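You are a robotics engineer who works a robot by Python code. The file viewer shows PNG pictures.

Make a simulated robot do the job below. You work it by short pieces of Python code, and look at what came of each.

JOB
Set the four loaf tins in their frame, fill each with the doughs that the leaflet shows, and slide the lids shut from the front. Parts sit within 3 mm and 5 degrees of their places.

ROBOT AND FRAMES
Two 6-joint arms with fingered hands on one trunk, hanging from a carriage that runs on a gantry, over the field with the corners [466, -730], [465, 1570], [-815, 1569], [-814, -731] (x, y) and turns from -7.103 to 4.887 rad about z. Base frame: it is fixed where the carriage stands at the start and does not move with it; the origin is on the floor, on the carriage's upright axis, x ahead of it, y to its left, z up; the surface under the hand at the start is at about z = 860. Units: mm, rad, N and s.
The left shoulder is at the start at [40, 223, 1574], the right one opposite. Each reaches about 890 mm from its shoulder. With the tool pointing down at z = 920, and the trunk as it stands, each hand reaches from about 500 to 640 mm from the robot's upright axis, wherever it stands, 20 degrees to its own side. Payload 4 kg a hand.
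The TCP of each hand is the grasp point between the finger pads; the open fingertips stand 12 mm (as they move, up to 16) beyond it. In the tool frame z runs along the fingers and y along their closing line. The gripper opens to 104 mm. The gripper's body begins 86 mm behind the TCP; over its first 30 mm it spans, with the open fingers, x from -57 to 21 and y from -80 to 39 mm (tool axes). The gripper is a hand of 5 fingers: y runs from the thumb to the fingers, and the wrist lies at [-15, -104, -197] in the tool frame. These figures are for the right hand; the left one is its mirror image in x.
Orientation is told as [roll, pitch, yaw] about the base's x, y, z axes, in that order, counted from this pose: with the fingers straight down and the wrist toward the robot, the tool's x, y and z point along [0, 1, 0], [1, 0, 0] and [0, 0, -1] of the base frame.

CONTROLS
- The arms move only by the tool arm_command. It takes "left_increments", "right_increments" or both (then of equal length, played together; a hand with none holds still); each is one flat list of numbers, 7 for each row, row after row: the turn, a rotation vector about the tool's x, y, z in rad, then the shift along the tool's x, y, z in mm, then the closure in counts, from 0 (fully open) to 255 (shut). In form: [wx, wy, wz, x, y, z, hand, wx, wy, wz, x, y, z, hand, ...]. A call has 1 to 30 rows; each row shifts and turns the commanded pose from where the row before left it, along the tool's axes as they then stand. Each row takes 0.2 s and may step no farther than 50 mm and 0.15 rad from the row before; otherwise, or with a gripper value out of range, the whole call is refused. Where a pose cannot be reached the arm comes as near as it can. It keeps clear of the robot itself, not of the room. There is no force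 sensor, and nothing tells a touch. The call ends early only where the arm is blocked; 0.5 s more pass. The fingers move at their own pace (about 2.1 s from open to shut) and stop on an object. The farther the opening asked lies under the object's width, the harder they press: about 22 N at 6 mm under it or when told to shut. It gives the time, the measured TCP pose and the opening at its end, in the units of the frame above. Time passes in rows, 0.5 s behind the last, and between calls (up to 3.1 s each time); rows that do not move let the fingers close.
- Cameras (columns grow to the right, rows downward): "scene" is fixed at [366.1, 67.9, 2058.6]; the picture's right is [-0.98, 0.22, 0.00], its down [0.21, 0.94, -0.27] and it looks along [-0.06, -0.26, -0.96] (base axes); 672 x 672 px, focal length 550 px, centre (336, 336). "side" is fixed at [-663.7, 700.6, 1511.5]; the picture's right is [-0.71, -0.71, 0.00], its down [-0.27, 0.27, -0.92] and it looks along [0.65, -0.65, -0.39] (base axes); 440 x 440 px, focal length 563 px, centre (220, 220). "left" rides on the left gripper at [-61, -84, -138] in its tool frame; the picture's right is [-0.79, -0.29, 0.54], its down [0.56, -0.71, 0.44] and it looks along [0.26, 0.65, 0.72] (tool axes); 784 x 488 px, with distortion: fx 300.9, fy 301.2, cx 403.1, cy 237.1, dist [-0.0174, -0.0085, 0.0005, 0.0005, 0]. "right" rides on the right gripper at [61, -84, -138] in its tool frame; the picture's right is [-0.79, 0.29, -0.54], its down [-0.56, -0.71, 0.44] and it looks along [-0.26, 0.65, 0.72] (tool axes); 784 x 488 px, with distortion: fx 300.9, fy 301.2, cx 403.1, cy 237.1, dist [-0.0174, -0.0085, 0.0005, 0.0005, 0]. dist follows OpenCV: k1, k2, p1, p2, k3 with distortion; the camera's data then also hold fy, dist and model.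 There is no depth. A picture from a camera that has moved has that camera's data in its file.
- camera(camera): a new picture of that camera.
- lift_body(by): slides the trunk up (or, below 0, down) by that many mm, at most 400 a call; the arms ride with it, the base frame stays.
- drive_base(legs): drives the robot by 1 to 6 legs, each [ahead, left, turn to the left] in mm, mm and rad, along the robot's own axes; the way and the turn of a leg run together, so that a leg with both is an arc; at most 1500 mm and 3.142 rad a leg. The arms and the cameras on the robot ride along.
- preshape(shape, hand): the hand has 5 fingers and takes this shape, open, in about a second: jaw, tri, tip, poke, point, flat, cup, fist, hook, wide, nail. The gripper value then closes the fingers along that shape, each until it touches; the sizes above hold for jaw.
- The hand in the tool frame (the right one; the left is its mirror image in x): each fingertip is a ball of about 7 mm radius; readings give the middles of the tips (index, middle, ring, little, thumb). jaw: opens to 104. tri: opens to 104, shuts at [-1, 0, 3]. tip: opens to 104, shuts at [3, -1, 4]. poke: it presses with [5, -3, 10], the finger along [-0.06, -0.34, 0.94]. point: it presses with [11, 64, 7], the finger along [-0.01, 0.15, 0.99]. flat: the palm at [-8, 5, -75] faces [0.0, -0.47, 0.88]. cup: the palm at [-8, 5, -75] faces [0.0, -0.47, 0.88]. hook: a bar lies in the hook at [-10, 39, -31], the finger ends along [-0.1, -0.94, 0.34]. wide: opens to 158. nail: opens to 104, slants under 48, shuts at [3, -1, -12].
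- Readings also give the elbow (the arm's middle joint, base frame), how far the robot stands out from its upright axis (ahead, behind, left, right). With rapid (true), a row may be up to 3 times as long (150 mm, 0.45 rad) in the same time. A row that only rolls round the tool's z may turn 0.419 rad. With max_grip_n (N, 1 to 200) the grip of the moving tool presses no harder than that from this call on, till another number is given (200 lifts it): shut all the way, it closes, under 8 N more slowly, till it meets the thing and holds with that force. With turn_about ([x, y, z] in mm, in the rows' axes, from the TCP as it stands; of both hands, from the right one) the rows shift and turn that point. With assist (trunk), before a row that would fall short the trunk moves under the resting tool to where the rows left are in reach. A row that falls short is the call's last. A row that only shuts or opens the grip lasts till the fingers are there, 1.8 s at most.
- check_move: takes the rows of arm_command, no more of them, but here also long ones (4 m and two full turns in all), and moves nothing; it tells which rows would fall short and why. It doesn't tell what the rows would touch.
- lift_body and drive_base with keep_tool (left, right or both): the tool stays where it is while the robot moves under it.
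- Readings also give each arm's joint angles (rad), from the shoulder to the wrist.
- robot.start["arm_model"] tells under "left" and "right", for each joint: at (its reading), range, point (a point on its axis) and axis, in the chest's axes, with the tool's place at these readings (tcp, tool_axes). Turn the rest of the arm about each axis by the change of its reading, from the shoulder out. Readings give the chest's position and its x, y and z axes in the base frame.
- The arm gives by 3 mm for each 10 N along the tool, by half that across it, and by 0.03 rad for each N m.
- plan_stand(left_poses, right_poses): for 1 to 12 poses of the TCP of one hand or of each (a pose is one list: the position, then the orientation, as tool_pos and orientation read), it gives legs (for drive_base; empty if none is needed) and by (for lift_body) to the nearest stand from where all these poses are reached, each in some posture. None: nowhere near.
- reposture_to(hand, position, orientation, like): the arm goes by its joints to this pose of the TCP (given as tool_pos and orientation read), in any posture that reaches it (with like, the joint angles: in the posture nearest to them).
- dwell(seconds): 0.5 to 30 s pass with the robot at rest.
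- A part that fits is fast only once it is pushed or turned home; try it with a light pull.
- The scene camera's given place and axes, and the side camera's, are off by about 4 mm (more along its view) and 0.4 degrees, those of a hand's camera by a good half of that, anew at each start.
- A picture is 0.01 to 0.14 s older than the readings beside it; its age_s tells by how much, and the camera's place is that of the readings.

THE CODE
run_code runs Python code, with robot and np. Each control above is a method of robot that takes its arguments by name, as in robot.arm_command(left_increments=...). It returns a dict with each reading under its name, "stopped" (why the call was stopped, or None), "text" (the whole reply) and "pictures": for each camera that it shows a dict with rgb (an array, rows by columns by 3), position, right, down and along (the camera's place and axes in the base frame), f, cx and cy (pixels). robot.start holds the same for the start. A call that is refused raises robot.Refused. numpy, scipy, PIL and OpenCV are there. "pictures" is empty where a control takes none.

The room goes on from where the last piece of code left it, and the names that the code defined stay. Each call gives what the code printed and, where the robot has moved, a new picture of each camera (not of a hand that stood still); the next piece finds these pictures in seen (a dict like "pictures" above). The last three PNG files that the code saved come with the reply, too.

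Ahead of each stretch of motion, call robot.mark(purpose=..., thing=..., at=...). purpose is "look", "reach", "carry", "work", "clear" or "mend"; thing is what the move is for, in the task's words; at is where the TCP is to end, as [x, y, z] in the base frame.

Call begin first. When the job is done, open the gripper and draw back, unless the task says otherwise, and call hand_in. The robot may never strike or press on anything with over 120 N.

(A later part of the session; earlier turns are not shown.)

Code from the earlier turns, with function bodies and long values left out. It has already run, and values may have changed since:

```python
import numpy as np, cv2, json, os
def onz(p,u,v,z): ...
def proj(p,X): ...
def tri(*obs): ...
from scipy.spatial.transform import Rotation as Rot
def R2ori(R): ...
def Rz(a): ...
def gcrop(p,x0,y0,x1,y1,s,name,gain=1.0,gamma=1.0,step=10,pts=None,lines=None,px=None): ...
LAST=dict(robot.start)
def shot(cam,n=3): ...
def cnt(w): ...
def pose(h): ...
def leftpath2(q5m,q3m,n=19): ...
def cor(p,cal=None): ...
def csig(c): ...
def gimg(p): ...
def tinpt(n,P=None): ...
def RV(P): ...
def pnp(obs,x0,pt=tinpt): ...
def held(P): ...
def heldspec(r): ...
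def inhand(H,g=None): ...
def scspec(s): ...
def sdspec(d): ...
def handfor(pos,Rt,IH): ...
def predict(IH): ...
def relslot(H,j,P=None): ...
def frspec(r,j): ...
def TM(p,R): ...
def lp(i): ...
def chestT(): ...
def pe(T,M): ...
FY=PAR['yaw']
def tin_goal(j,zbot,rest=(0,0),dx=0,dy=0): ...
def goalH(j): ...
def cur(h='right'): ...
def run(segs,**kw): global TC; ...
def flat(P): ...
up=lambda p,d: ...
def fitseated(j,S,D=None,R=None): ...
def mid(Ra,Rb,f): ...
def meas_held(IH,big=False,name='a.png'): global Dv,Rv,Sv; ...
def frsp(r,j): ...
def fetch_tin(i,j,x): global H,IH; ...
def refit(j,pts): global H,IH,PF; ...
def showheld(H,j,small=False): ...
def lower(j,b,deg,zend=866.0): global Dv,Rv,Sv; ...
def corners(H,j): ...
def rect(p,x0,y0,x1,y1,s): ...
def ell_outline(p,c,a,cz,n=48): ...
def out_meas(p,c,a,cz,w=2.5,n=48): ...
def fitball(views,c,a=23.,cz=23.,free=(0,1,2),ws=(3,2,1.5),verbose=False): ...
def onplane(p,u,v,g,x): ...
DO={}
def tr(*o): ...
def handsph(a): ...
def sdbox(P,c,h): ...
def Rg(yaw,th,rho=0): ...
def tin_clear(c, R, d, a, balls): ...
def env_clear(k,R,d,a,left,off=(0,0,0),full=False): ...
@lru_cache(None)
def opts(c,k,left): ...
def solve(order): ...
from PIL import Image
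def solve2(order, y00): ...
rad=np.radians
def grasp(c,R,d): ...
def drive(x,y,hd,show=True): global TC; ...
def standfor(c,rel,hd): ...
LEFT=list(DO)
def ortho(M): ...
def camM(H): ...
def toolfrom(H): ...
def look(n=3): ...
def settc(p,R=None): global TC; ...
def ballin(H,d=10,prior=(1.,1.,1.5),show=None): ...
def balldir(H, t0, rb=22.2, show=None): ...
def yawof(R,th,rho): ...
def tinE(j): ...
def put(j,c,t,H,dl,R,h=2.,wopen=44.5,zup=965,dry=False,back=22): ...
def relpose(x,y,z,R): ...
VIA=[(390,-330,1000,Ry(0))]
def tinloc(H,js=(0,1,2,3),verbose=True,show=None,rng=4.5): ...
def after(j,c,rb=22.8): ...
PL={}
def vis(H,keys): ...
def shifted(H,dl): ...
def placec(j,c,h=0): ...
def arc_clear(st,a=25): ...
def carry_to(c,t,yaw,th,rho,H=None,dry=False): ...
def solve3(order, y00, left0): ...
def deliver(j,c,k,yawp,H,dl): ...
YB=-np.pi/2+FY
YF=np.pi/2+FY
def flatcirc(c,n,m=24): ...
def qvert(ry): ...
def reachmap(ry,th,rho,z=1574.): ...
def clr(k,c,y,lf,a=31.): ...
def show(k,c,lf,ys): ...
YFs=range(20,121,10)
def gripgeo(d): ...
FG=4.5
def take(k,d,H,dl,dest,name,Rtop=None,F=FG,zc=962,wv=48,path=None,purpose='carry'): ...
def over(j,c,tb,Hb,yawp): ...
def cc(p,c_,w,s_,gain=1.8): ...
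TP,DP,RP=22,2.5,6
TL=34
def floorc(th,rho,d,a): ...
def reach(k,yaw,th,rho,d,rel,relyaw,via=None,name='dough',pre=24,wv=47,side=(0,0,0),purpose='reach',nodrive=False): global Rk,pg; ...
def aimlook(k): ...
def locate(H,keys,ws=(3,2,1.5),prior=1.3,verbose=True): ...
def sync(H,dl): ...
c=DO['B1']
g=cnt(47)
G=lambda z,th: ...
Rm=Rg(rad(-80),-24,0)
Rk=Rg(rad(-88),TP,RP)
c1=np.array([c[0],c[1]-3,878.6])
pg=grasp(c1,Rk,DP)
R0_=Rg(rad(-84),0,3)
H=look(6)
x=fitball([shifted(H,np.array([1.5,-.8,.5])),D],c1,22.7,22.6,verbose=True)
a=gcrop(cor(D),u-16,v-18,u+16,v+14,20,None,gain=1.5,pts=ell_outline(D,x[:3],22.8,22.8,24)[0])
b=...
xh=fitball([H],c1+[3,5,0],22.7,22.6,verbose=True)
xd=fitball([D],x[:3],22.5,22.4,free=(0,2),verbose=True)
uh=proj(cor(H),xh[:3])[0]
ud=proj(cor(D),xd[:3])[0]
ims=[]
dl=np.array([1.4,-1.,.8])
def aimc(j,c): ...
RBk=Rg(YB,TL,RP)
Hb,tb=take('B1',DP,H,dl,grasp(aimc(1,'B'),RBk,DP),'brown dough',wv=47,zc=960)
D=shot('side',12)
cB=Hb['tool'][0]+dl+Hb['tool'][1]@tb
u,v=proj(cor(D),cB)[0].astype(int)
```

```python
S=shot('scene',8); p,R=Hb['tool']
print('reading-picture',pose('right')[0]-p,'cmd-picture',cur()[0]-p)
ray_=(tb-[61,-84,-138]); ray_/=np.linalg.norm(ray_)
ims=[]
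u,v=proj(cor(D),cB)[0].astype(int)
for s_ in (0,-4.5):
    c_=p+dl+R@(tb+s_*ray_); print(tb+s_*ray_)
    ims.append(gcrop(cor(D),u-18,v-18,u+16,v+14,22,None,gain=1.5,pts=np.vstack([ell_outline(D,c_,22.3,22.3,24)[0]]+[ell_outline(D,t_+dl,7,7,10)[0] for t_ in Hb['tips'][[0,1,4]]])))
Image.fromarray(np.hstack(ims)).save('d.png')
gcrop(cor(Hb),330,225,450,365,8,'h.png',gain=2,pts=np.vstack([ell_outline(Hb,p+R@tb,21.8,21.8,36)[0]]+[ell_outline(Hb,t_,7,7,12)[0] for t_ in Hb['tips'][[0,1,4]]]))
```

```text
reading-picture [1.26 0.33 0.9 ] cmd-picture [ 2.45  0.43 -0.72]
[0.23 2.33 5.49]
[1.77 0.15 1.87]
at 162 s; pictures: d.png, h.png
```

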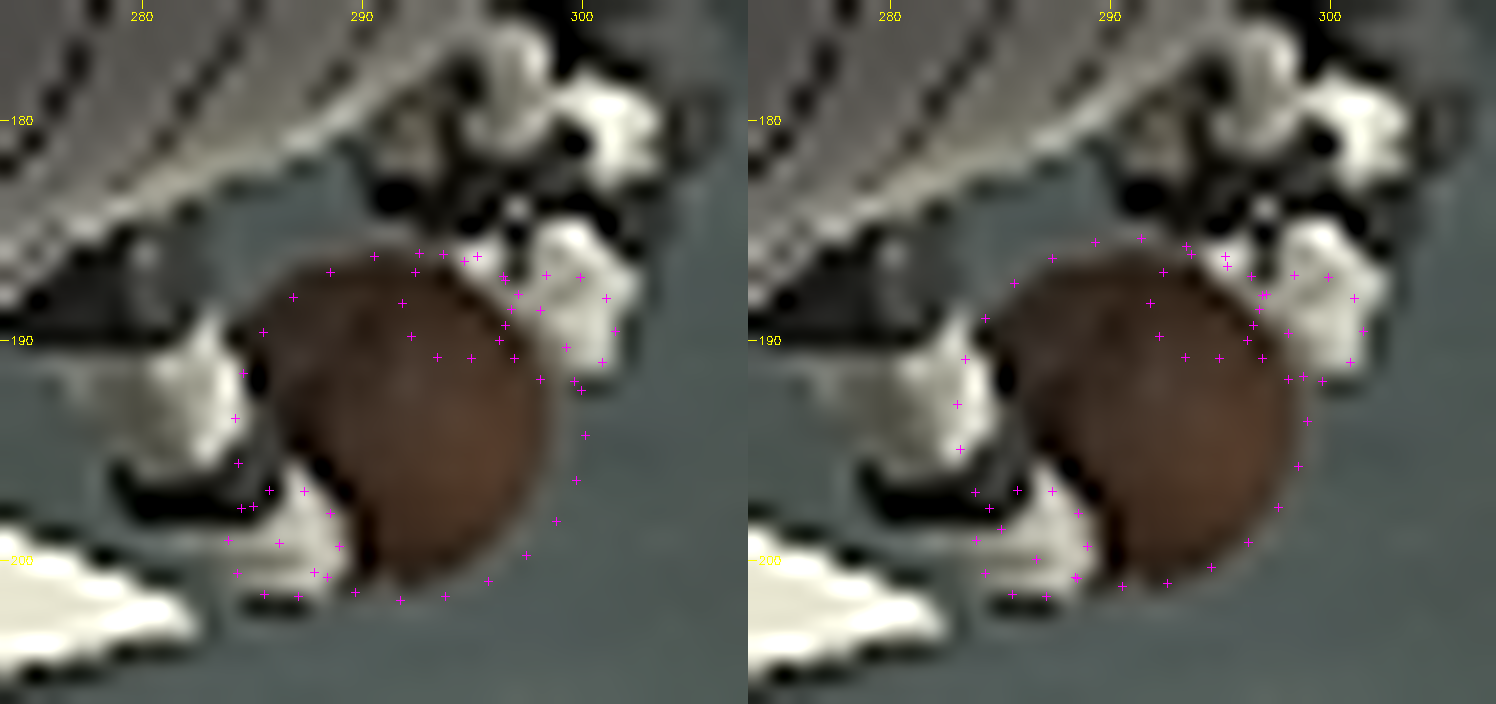

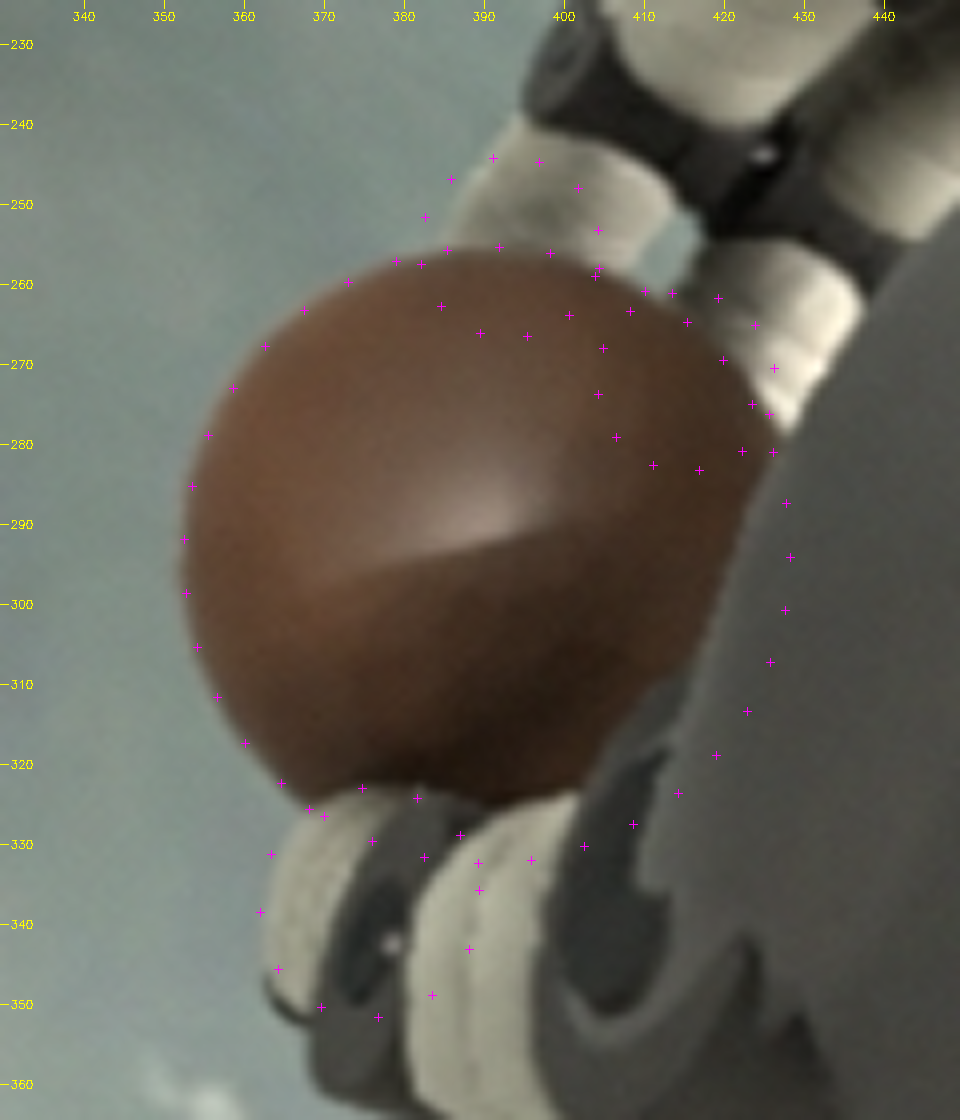

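```python
tB=np.array([1.4,.5,2.8]); p,R=cur(); cB=p+R@tB
R1=Rg(rad(-88),-2,RP)
robot.mark(purpose='look',thing='brown dough',at=(cB-R1@tB).tolist())
run([([(cB-R1@tB,R1,40,0)],255)],max_grip_n=FG); print(LAST['right_fingertips'])
D=shot('side',24); Hc_=look(3); balldir(Hc_,tB)
u,v=proj(cor(D),cB)[0].astype(int)
Image.fromarray(np.hstack([gcrop(cor(D),u-16,v-16,u+16,v+14,24,None,gain=1.7,pts=q) for q in (None,ell_outline(D,cB,22.5,22.5,24)[0])])).save('d.png')
```

```text
rows 6 err 0.0 margin 0.54 smin 130 dq 0.16 [-0.46  0.32  1.69 -0.3  -1.42  1.79]
t 164.0 stop None | right [245.5, -501.2, 966.6] [-0.098, 0.035, -1.539] w 35.4 | base [2.8, -44.5, 0.094]
  off target [-0.77  1.    1.01] [ 0.5  -6.77  0.3 ]
[[8.3, 25.0, 4.1], [-9.6, 22.8, 4.3], [-26.8, -6.0, -62.8], [-42.1, -7.7, -67.8], [-0.1, -25.2, 2.7]]
ball in tool [1.69 0.95 2.65] r 20.84 n 54 med 0.55
at 164 s; pictures: scene, right, side, d.png
```

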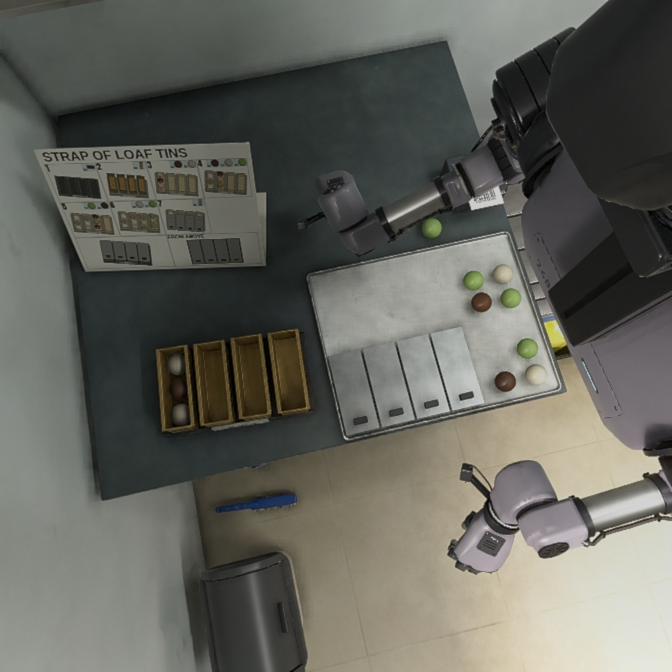

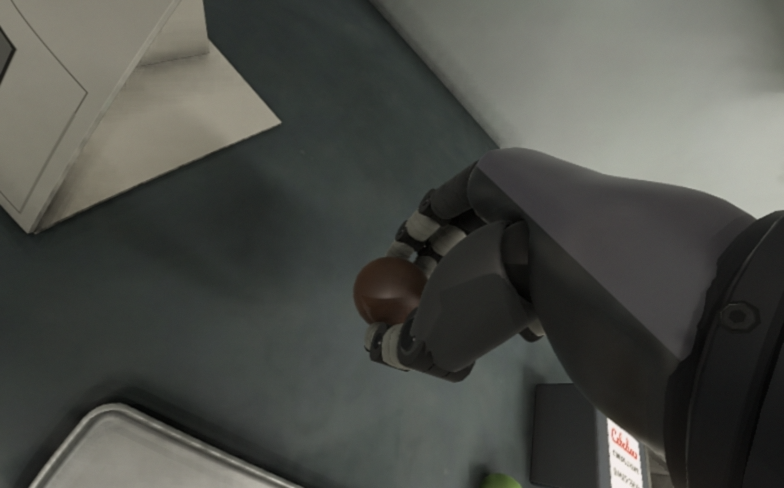

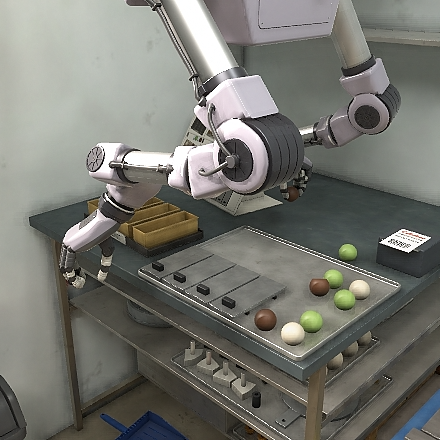

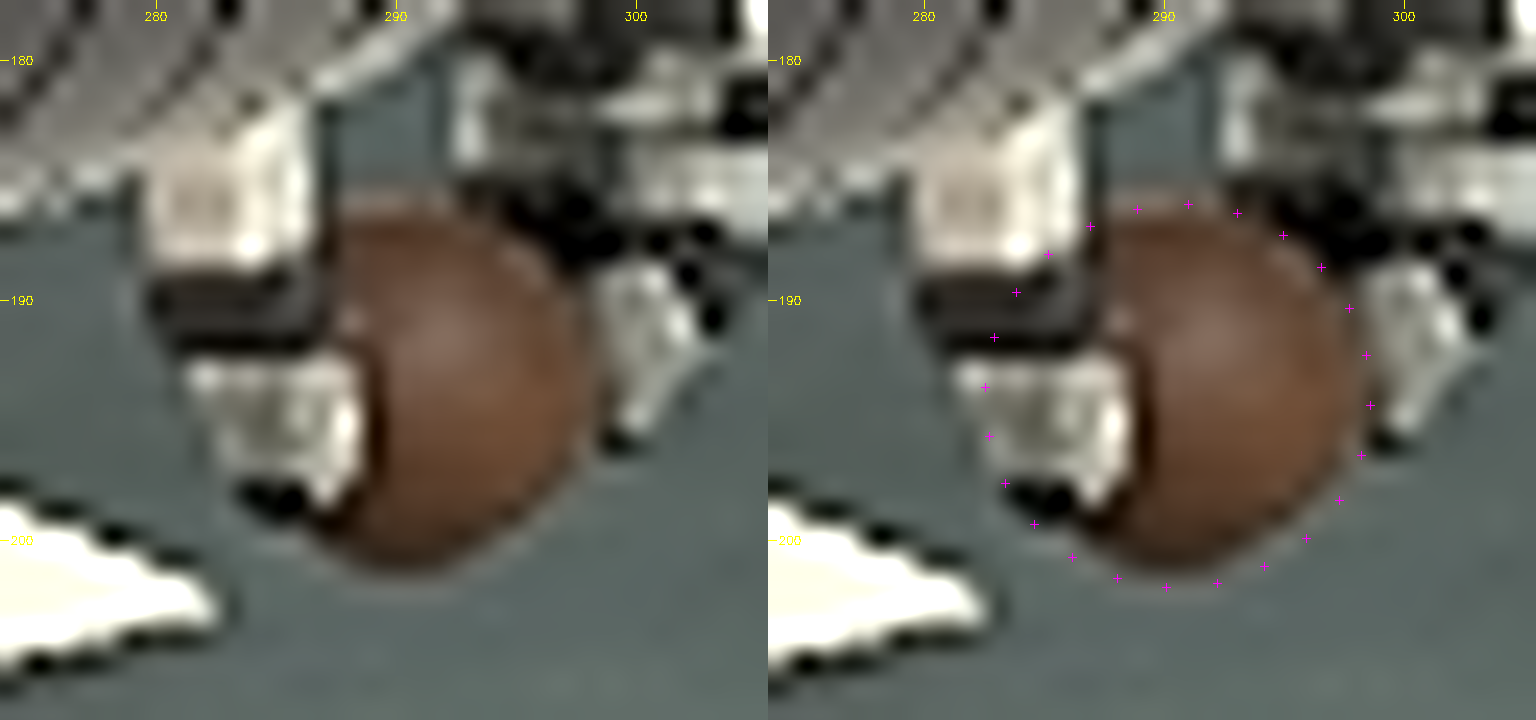

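```python
n_w=np.array([-.42,-.46,-.8]); n_w/=np.linalg.norm(n_w); ax=np.cross(n_w,[0,0,-1.]); ang=np.arcsin(np.linalg.norm(ax)); ax/=np.linalg.norm(ax)
R2=Rot.from_rotvec(ax*rad(29)).as_matrix()@R1; print(np.degrees(ang),np.degrees(R2ori(R2)))
for a in (24.5,29.5):
    S_,nm=handsph(a); z=((S_[:,:3]-tB)@R2.T)[:,2]-S_[:,3]; print(a,z.min(),nm[z.argmin()])
zc=884.5; c2=np.array([cB[0],cB[1],zc])
robot.mark(purpose='mend',thing='brown dough',at=(c2-R2@tB).tolist())
run([([(up(c2,14)-R2@tB,R2,30,0),(c2-R2@tB,R2,9,0)],255)],max_grip_n=FG); print(LAST['right_fingertips'])
D1=shot('side',12); H1_=look(2)
c1=np.array([c2[0]-1.5,c2[1]-1.5,878.6]); Rk=Rg(rad(-88),TP,RP); pg=grasp(c1,Rk,DP); R0_=Rg(rad(-88),0,0); g=cnt(46)
run([(1,g),([(cur()[0]-24*R2[:,2],R2,16,8),(grasp(c1,R0_,3)-30*R0_[:,2],R0_,42,10),(pg-24*Rk[:,2],Rk,42,0)],g)],max_grip_n=FG)
H=look(6); D=shot('side',24)
xh=fitball([H],c1-[1.5,-.5,.5],22.3,22.3,verbose=True); xd=fitball([D],c1,22.3,22.3,free=(0,2),verbose=True)
uh=proj(cor(H),xh[:3])[0]; ud=proj(cor(D),xd[:3])[0]
print('reading-picture',pose('right')[0]-H['tool'][0],'cmd-picture',cur()[0]-H['tool'][0])
for dd in ([0,0,0],[1.5,-.5,.5]): print(tri((cor(shifted(H,np.array(dd))),*uh),(cor(D),*ud)))
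u,v=proj(cor(D),c1)[0].round().astype(int)
Image.fromarray(np.hstack([gcrop(cor(d_),u-15,v-16,u+15,v+13,24,None,gain=1.7,pts=ell_outline(D,q,22.5,22.5,24)[0]) for d_,q in ((D1,c2),(D,xd[:3]))])).save('d.png')
```

```text
37.90505895833579 [ 15.4  22.2 -83.6]
24.5 -19.657397446843305 mid0.0
29.5 -21.56357276693881 mid0.0
rows 9 err 0.0 margin 0.56 smin 105 dq 0.13 [-0.56  0.43  1.45  0.07 -0.7   1.9 ]
t 166.2 stop None | right [243.4, -502.5, 887.0] [0.27, 0.385, -1.457] w 35.2 | base [2.8, -44.5, 0.094]
  off target [-1.95  0.71  0.16] [-2.26 -1.36  1.7 ]
[[8.3, 25.0, 4.1], [-9.6, 22.8, 4.3], [-26.8, -6.0, -62.8], [-42.1, -7.7, -67.8], [-0.6, -23.6, 2.9]]
rows 12 err 0.0 margin 0.49 smin 105 dq 0.17 [-0.29  0.09  1.13 -1.   -1.27  2.12]
t 169.8 stop None | right [249.0, -492.8, 906.1] [-0.116, -0.382, -1.496] w 46.0 | base [2.8, -44.5, 0.094]
  off target [-0.14 -0.76  0.19] [-0.46  2.87 -3.48]
[ 239.46 -502.32  875.8    22.3    22.3 ] n 37 med 0.5
[ 243.26 -504.07  876.56   22.3    22.3 ] n 46 med 0.7
reading-picture [ 1.19 -1.3   0.15] cmd-picture [ 1.34 -0.54 -0.04]
(array([ 240.58, -500.15,  878.16]), [0.4, 0.4])
(array([ 241.58, -501.63,  877.59]), [0.2, 0.2])
at 170 s; pictures: scene, right, side, d.png
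```

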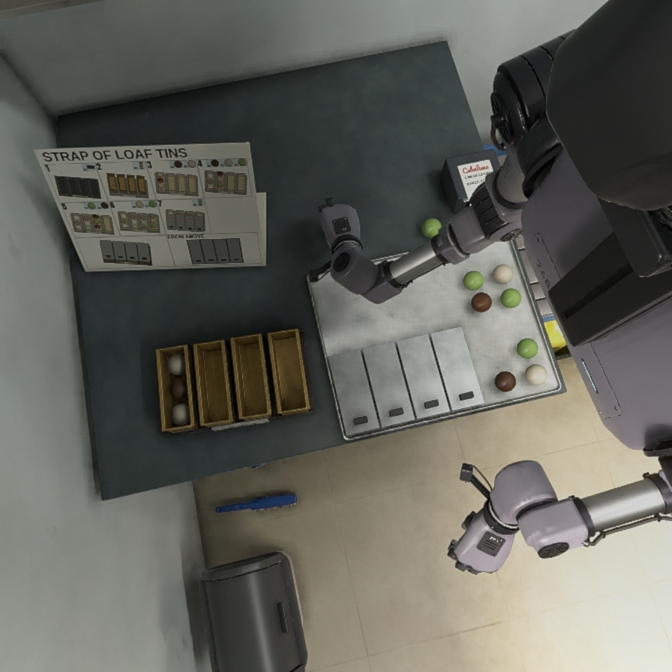

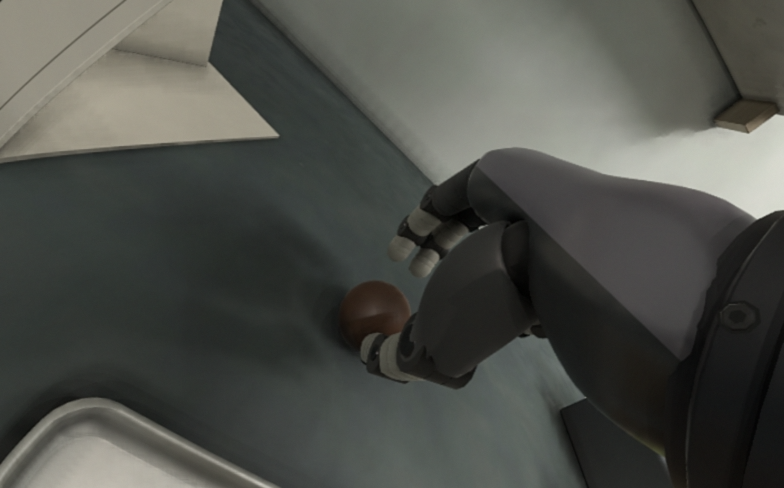

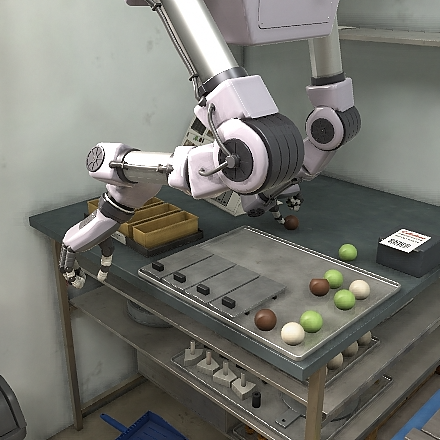

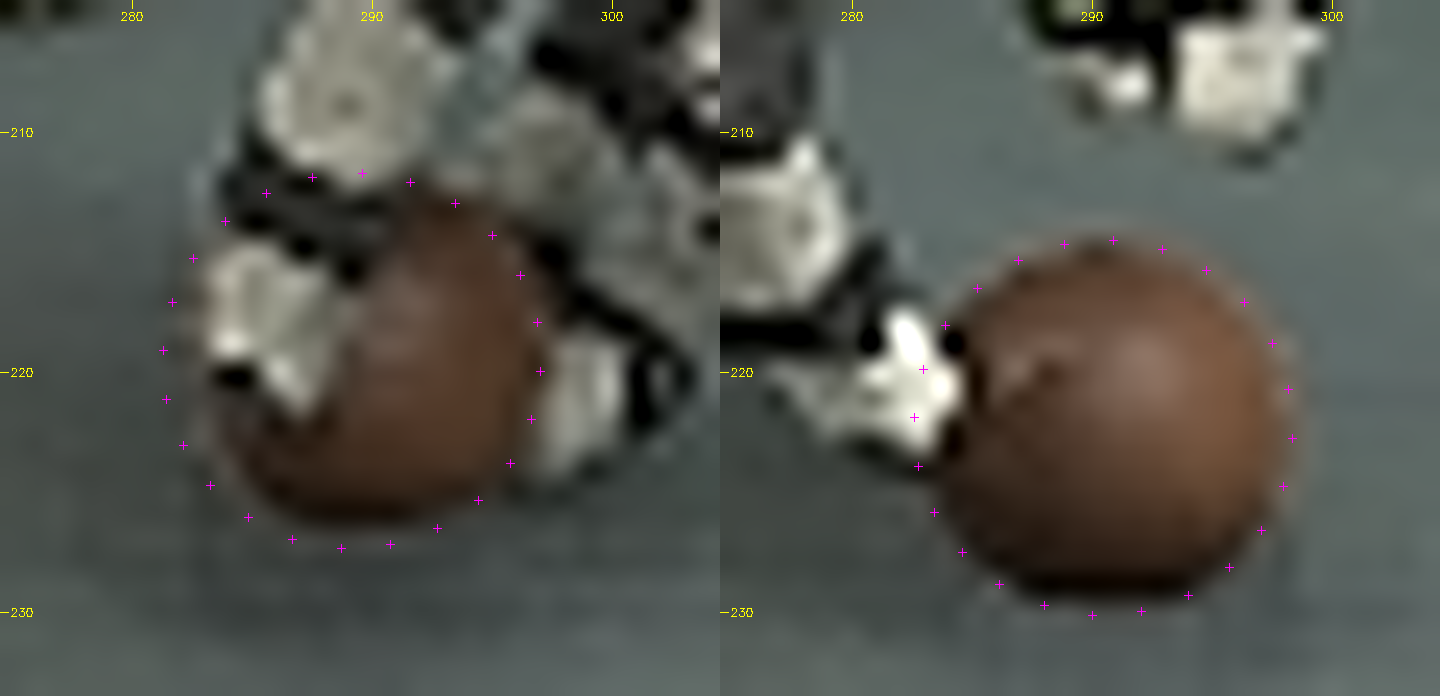

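```python
dl=np.array([1.3,-.8,.1]); DO['B1']=onz(cor(H),*uh,878.1)+dl; print(DO['B1']); LEFT.append('B1')
DP=2.; GP={'M':(0,3,4.),'B':(TP,RP,DP),'F':(TP,RP,DP)}
def aimc(j,c):
    return placec(j,c,5.5) if c=='M' else placec(j,c,7)+Rz(FY)@[0,3.5 if c=='B' else -3.5,0]
_balldir=balldir
def balldir(H,t0,rb=22.2,show=None):
    # bearing from the picture, range from the fingertips' midpoint
    t=_balldir(H,t0,rb,show); a=np.array(LAST['right_fingertips']); yc=((a[0,1]+a[1,1])/2+a[4,1])/2+.8
    u=t-[61,-84,-138]; u/=np.linalg.norm(u); t2=t+.6*u*(yc-t[1])/u[1]; print('   ->',t2); return t2
Hb,tb=take('B1',DP,H,dl,grasp(aimc(1,'B'),RBk,DP),'brown dough',wv=47,zc=958)
```

```text
[ 242.14 -500.35  878.2 ]
rows 5 err 0.0 margin 0.49 smin 100 dq 0.05 [-0.26  0.1   1.   -1.02 -1.22  2.2 ]
t 172.0 stop None | right [242.5, -497.2, 883.4] [-0.106, -0.385, -1.491] w 35.3 | base [2.8, -44.5, 0.094]
  off target [-0.85  0.38  0.48] [-2.73 -6.61  5.25]
[[8.4, 26.3, 3.9], [-10.2, 25.2, 4.6], [-25.5, -5.6, -59.5], [-42.6, -9.7, -65.7], [0.6, -26.4, 2.6]]
ball in tool [-0.46  0.28  5.91] r 21.74 n 45 med 0.59
   -> [-0.55  0.4   6.11]
rows 5 err 0.0 margin 0.50 smin 103 dq 0.14 [-0.4   0.11  1.42 -0.93 -1.38  1.97]
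t 173.4 stop None | right [241.3, -497.8, 964.7] [-0.107, -0.383, -1.493] w 33.7 | base [2.8, -44.5, 0.094]
  off target [-2.05 -0.22  1.98] [-0.81 -5.53  2.88]
[[7.8, 24.8, 3.9], [-9.7, 22.7, 3.5], [-26.6, -5.4, -63.3], [-41.8, -7.2, -69.6], [-0.5, -24.7, 2.5]]
ball in tool [0.43 0.15 6.36] r 20.97 n 54 med 0.58
   -> [0.36 0.26 6.54]
at 173 s; pictures: scene, right, side, h.png
```

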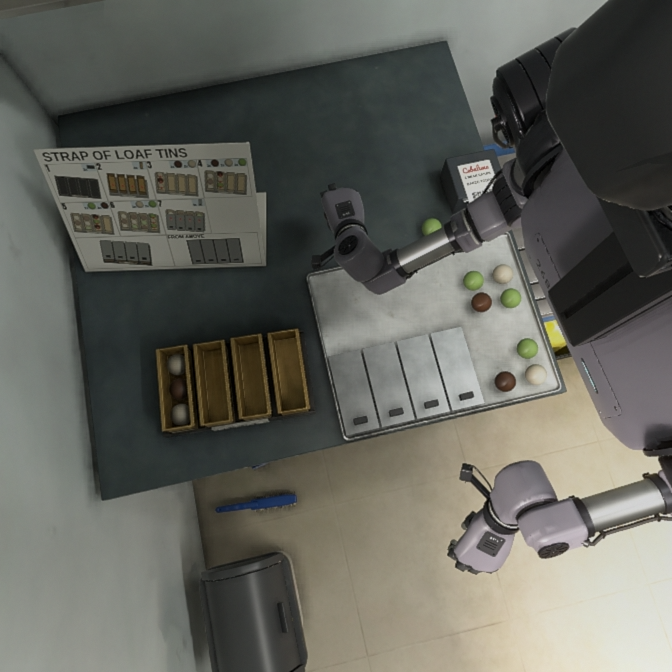

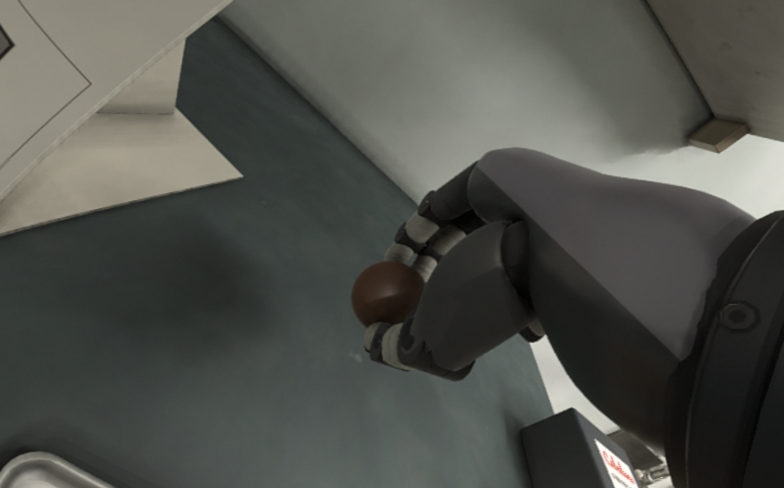

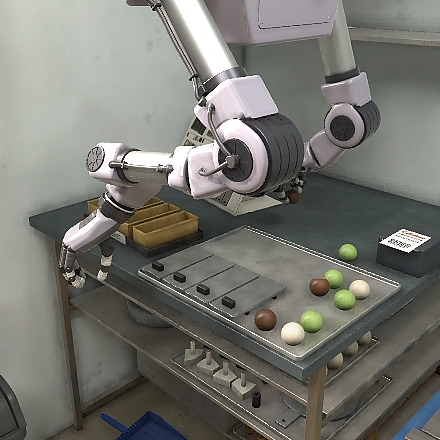

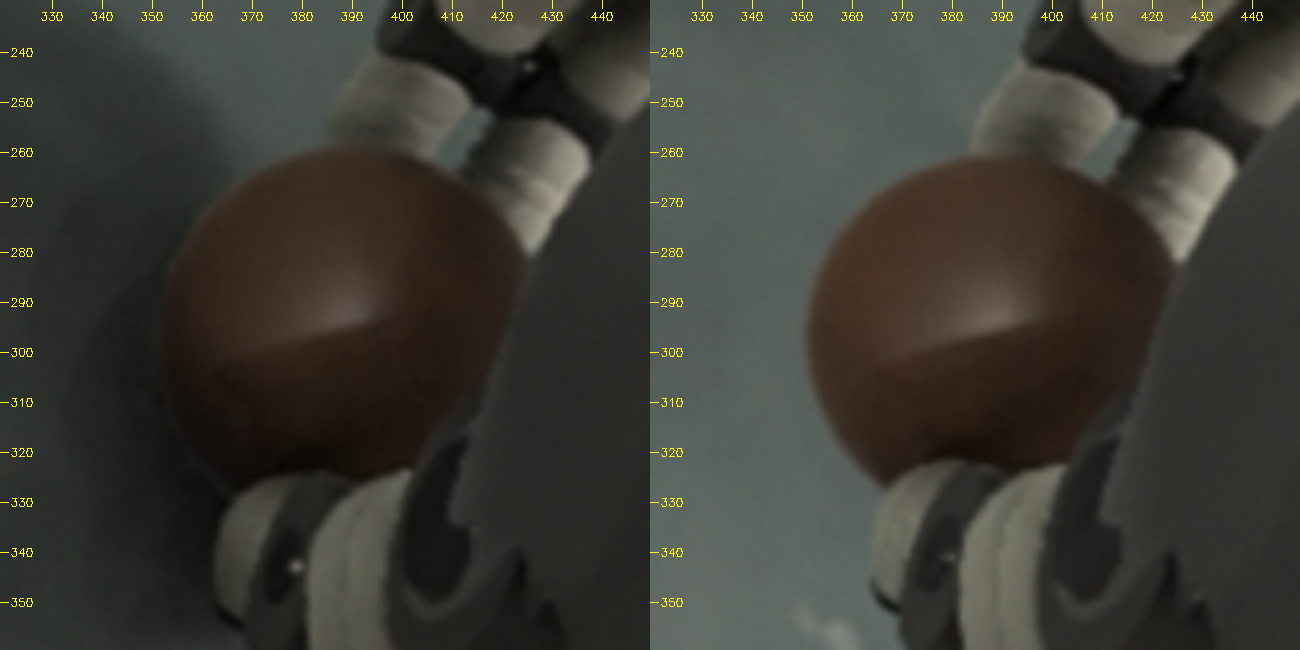

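```python
def over(j,c,tb,Hb,yawp):
    th,rho,d=GP[c]
    carry_to(aimc(j,c),tb,yawp,th,rho,Hb); print(LAST['right_fingertips']); a=np.array(LAST['right_fingertips']); assert a[0,1]-a[4,1]>38,'lost'
    H=look(); t=balldir(H,gripgeo(d)[1]); dl=tinloc(H,rng=5,show='t.png'); print('reading-picture',pose('right')[0]-H['tool'][0])
    assert np.linalg.norm(t-tb)<2.5 and abs(dl).max()<4.8
    return H,t,dl
H,t,dl=over(1,'B',tb,Hb,YB)
```

```text
to [378.42 229.39  -0.01] leaflet clearance 19
t 176.4 stop None stand [ 375.6   229.6    -0.02 1574.7 ] aim [378.43 229.39  -0.01] meas-cmd [ 0.57  1.37 -1.62] [-5.41 -5.27  2.92]
[[7.6, 23.1, 3.5], [-10.5, 22.1, 4.2], [-27.1, -5.3, -63.9], [-41.8, -7.2, -69.6], [-0.3, -23.5, 3.4]]
ball in tool [ 1.77 -0.5   7.32] r 20.49 n 56 med 0.95
   -> [1.4  0.01 8.21]
tin delta [ 2.3 -3.6  1.9] n 202 score 0.66
reading-picture [ 1.61 -0.3   1.12]
at 176 s; pictures: scene, right, left, side, t.png
```

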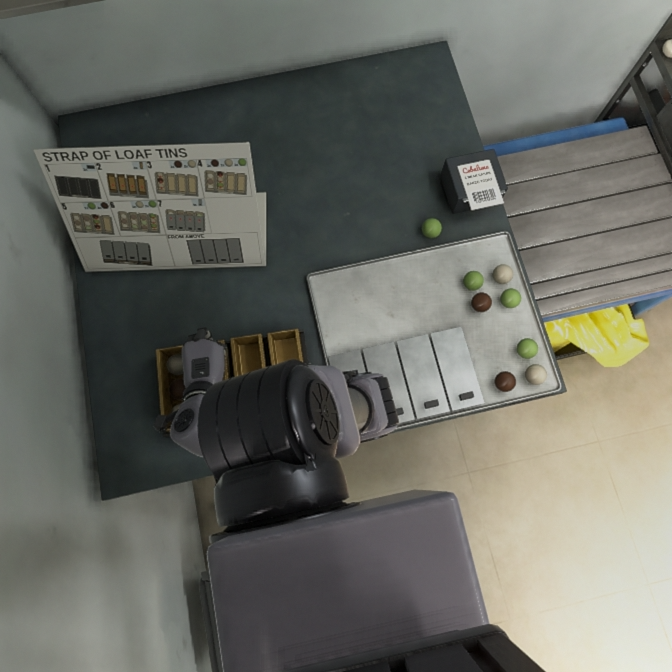

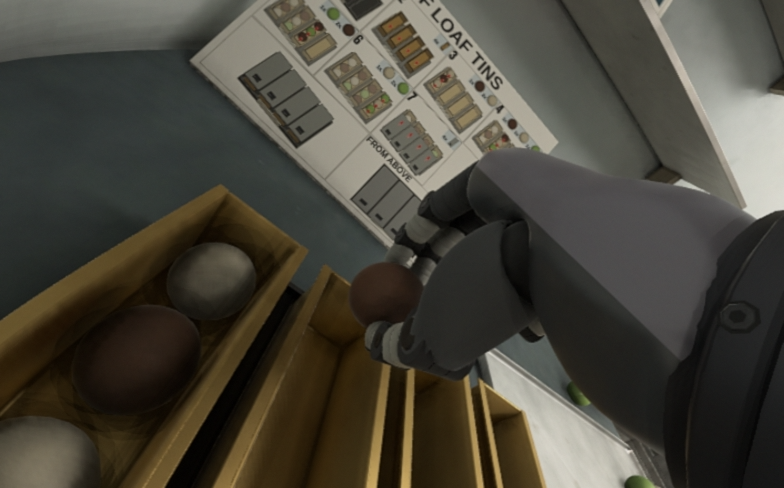

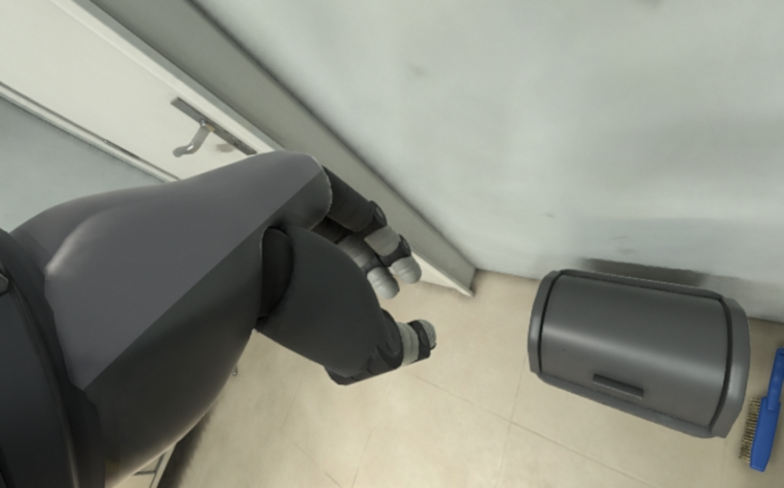

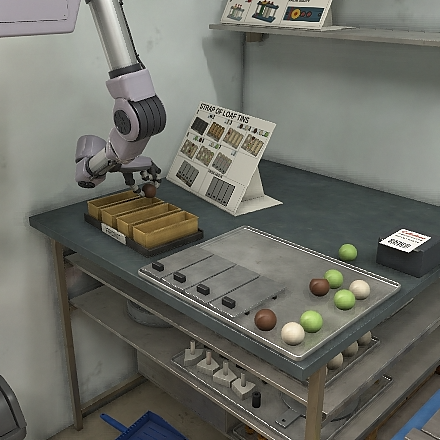

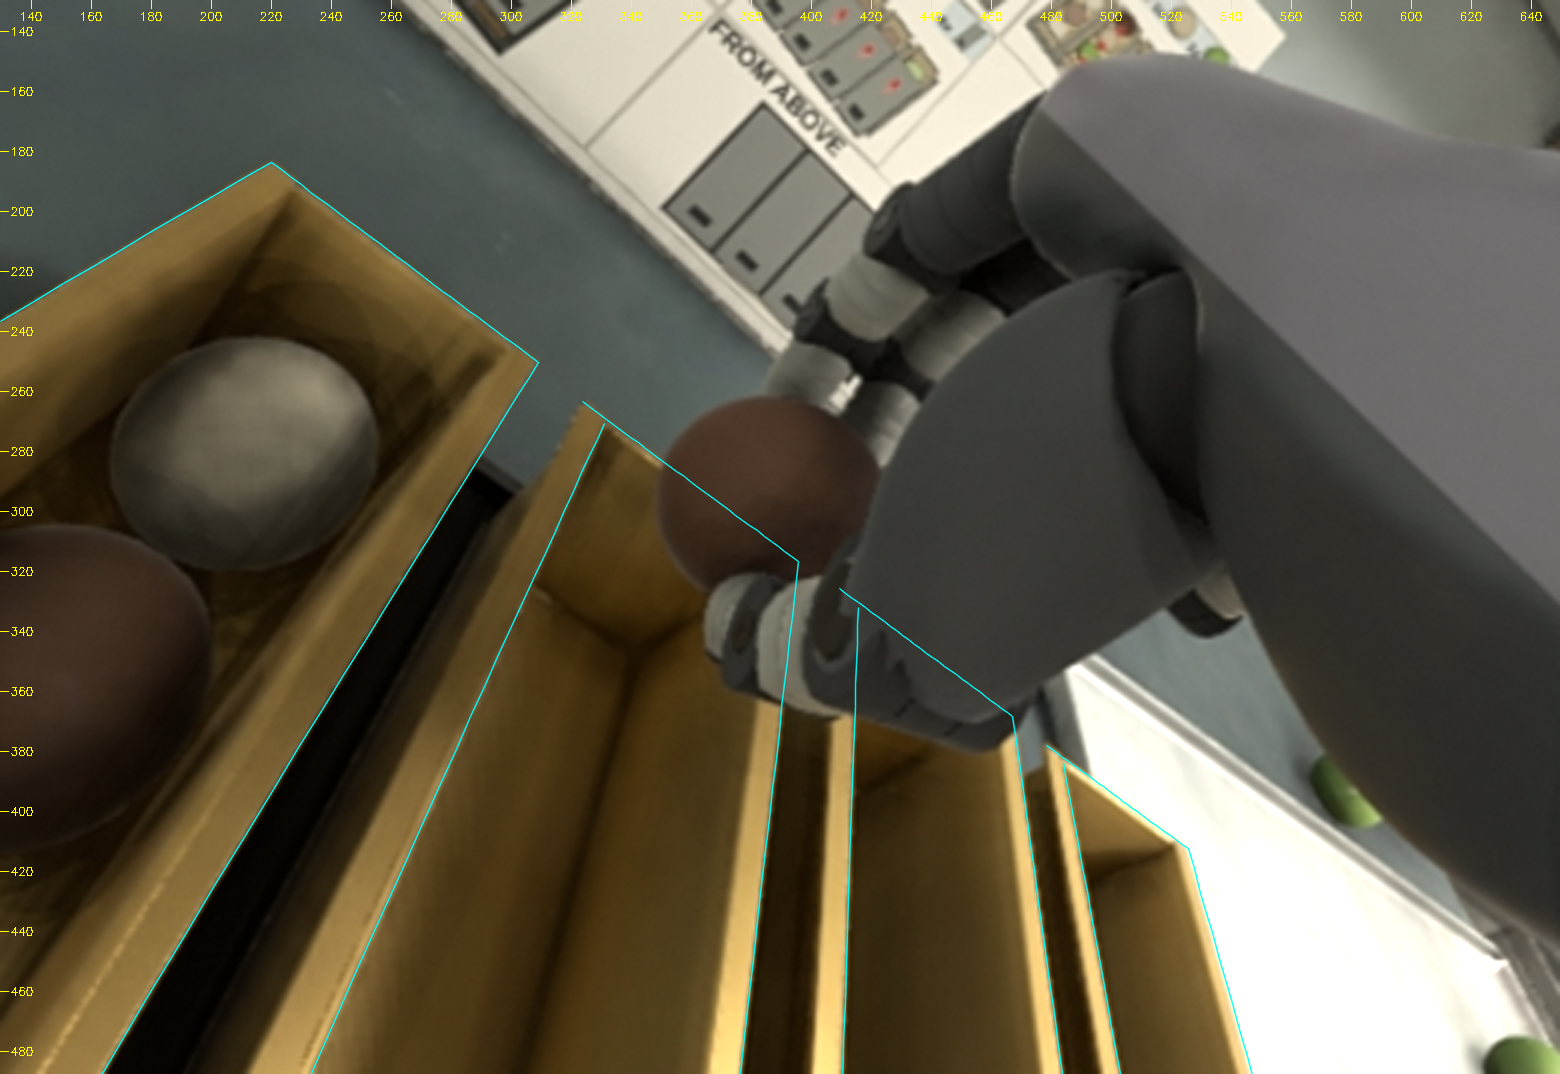

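```python
def put(j,c,t,H,dl,yawp,zup=965):
    sync(H,dl); th,rho,d=GP[c]; R=Rg(yawp,0 if c=='M' else TL,rho)
    b=aimc(j,c)-[0,0,np.clip((t[2]-3.5-d)*.7,-3,2)]; pp=b-R@t; g=cnt(42 if c=='M' else 42.5)
    inw=np.zeros(3) if c=='M' else Rz(FY)@[0,1.2 if c=='B' else -1.2,0]
    run([([(up(pp,944-b[2]),R,22,8),(up(pp,12),R,20,0),(pp,R,9,0)],255),(1,255),([(pp+inw,R,9,0)] if c!='M' else 1,g),(1,g)],max_grip_n=3.5)
    print(LAST['right_fingertips']); put.H=look(2)
    q=pp+inw-(30 if c=='M' else 24)*R[:,2]; top=np.r_[q[:2],zup+11]
    robot.mark(purpose='clear',thing='dough',at=top.tolist())
    run([([(q,R,14,10),(top,R,35,0)],g)])
def after(j,c):
    H=look(); dl=tinloc(H,rng=5); c0=placec(j,c)
    x=fitball([H],c0-dl,22.4,22.4,free=(0,1),verbose=False); print('off',Rz(-FY)@(x[:3]+dl-c0))
    u,v=proj(cor(H),c0-dl)[0].astype(int)
    gcrop(cor(H),max(u-110,0),max(min(v+90,488)-200,0),u+110,min(v+90,488),4,'h.png',pts=ell_outline(H,c0-dl,22.8,22.6,24)[0],step=20,gain=1.8)
    PL[j,c]=(H,dl); return H,dl
put(1,'B',t,H,dl,YB); H,dl=after(1,'B')
```

```text
rows 11 err 0.0 margin 0.45 smin 90 dq 0.10 [-0.21  0.05  0.87 -1.26 -1.33  2.35]
t 179.0 stop None | right [570.2, -238.1, 900.7] [-0.123, -0.59, -1.571] w 37.2 | base [376.6, 230.3, -0.02]
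  off target [ 0.11  2.75 -0.31] [-0.28 -2.58  1.14]
[[8.1, 27.5, 4.0], [-10.1, 26.4, 4.5], [-26.8, -6.6, -62.1], [-41.6, -8.3, -68.0], [-1.1, -27.1, 4.1]]
rows 5 err 0.0 margin 0.43 smin 95 dq 0.14 [-0.36  0.03  1.3  -1.22 -1.44  2.09]
t 180.5 stop None | right [571.5, -223.3, 975.8] [-0.123, -0.588, -1.571] w 41.4 | base [376.7, 230.3, -0.02]
  off target [-1.6   4.31 -0.2 ] [ 1.72 -2.58  1.13]
tin delta [ 3.  -2.9  0.9] n 215 score 0.69
off [-2.9  2.5  0. ]
at 180 s; pictures: scene, right, side, h.png
```

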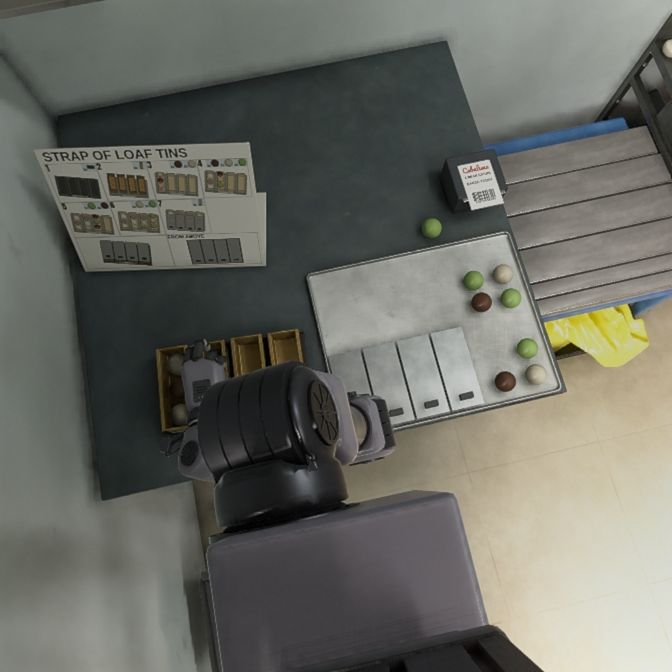

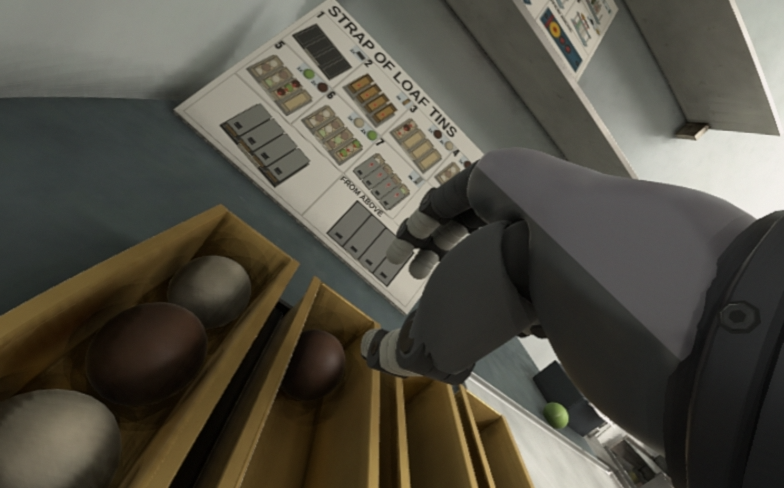

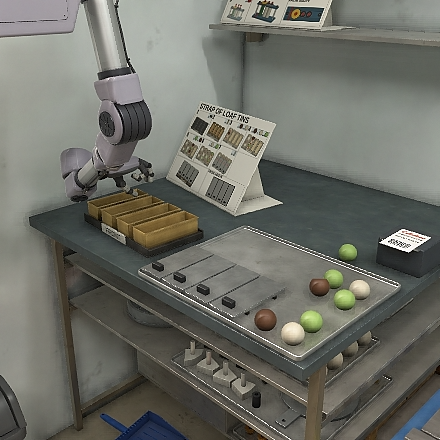

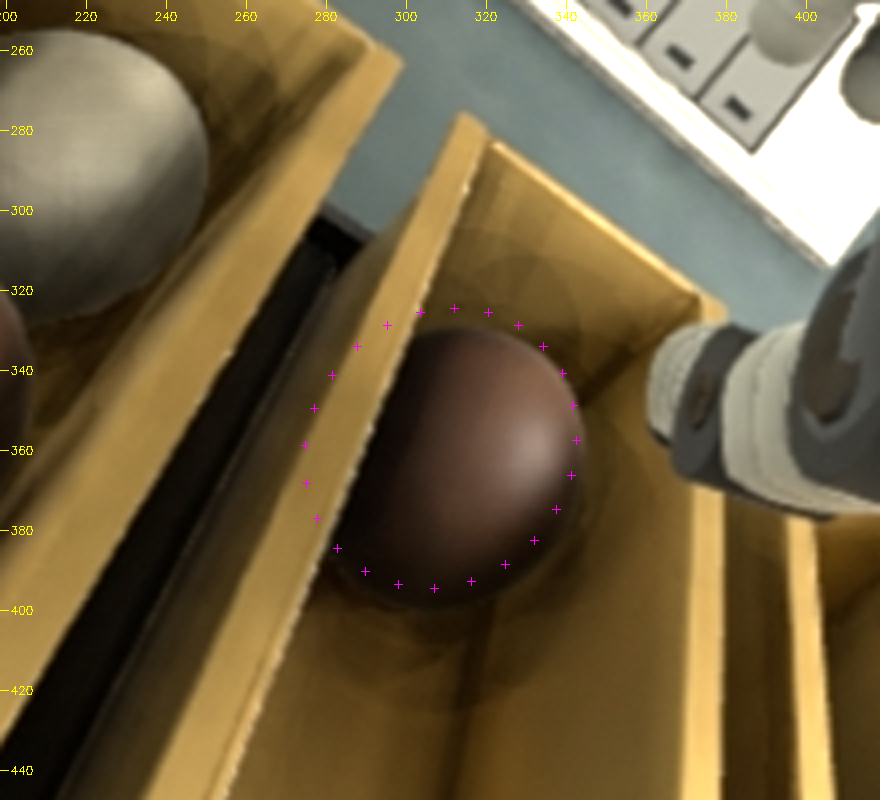

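```python
def clr(k,c,y,lf,a=30.6):
    th,rho,d=GP[c]; R=Rg(rad(y),th,rho)
    return min(env_clear(k,R,d,a,lf,off=-s*R[:,2])[0] for s in (0,10,20,40))
for k in ('G1','G2','G3'): show(k,'F',LEFT,YFs)
H,dl=reach('G3',88,TP,RP,DP,(205,-180),86,via=VIA,name='green dough')
S=shot('scene',12)
def topview(S,items,name='s.png'):
    gcrop(cor(S),145,322,315,440,8,name,gain=1.7,pts=np.vstack([ell_outline(S,placec(j,c_),22.8,22.6,12)[0] for j,c_ in items]))
topview(S,[(1,'B'),(0,'B'),(0,'M'),(0,'F')]); fitseated(1,S)
x=fitball([S,shifted(*PL[1,'B'])],placec(1,'B'),22.4,22.4,verbose=True); print('off',Rz(-FY)@(x[:3]-placec(1,'B')))
```

```text
G1 F [(20, -1), (30, 5), (40, 4), (50, 1), (60, -2), (70, -2), (80, -1), (90, 1), (100, -1), (110, -1), (120, 0)]
G2 F [(20, 3), (30, 5), (40, 7), (50, 8), (60, 1), (70, -5), (80, -11), (90, -14), (100, -13), (110, -8), (120, -2)]
G3 F [(20, 3), (30, 5), (40, 7), (50, 5), (60, 3), (70, 3), (80, 4), (90, 6), (100, 5), (110, 5), (120, 6)]
clear [6.0, 13.4, 21.6, 39.5, 55.1]
leaflet 144
t 184.5 stop None stand [-316.8    50.8     0.04 1574.  ] aim [-320.9    53.12    0.04] meas-cmd [-3.03  1.14  0.2 ] [-0.13 -2.59  0.73]
path (25.058693744849506, 'ball', 'idx0.0')
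rows 27 err 0.0 margin 0.42 smin 81 dq 0.24 [-0.4   0.29  1.54  1.41 -1.25 -2.01]
t 190.4 stop None | right [-114.0, -132.3, 909.9] [-0.118, -0.382, 1.584] w 45.7 | base [-316.4, 51.9, 0.041]
  off target [-0.22 -1.1   1.48] [ 0.29 -4.75  3.99]
[[7.9, 29.3, 3.3], [-10.3, 30.2, 3.4], [-26.3, -7.2, -55.4], [-42.5, -9.6, -61.6], [0.5, -31.4, 3.8]]
delta [-0.15  0.54  0.19] r [22.63 22.75] reading-picture [ 1.02 -1.14  1.28]
n 15 rms 0.24 med 0.22
{'x': (574.1, 0.3), 'y': (-194.8, 0.3), 'rz': (-0.0704, 0.0065)}
 slot 1 [  1.59  -0.62 925.49] -0.02465913794822017
[ 569.1  -250.02  887.1    22.4    22.4 ] n 60 med 2.2
off [-1.04  0.09 -1.9 ]
at 190 s; pictures: scene, right, left, side, h.png, s.png
```

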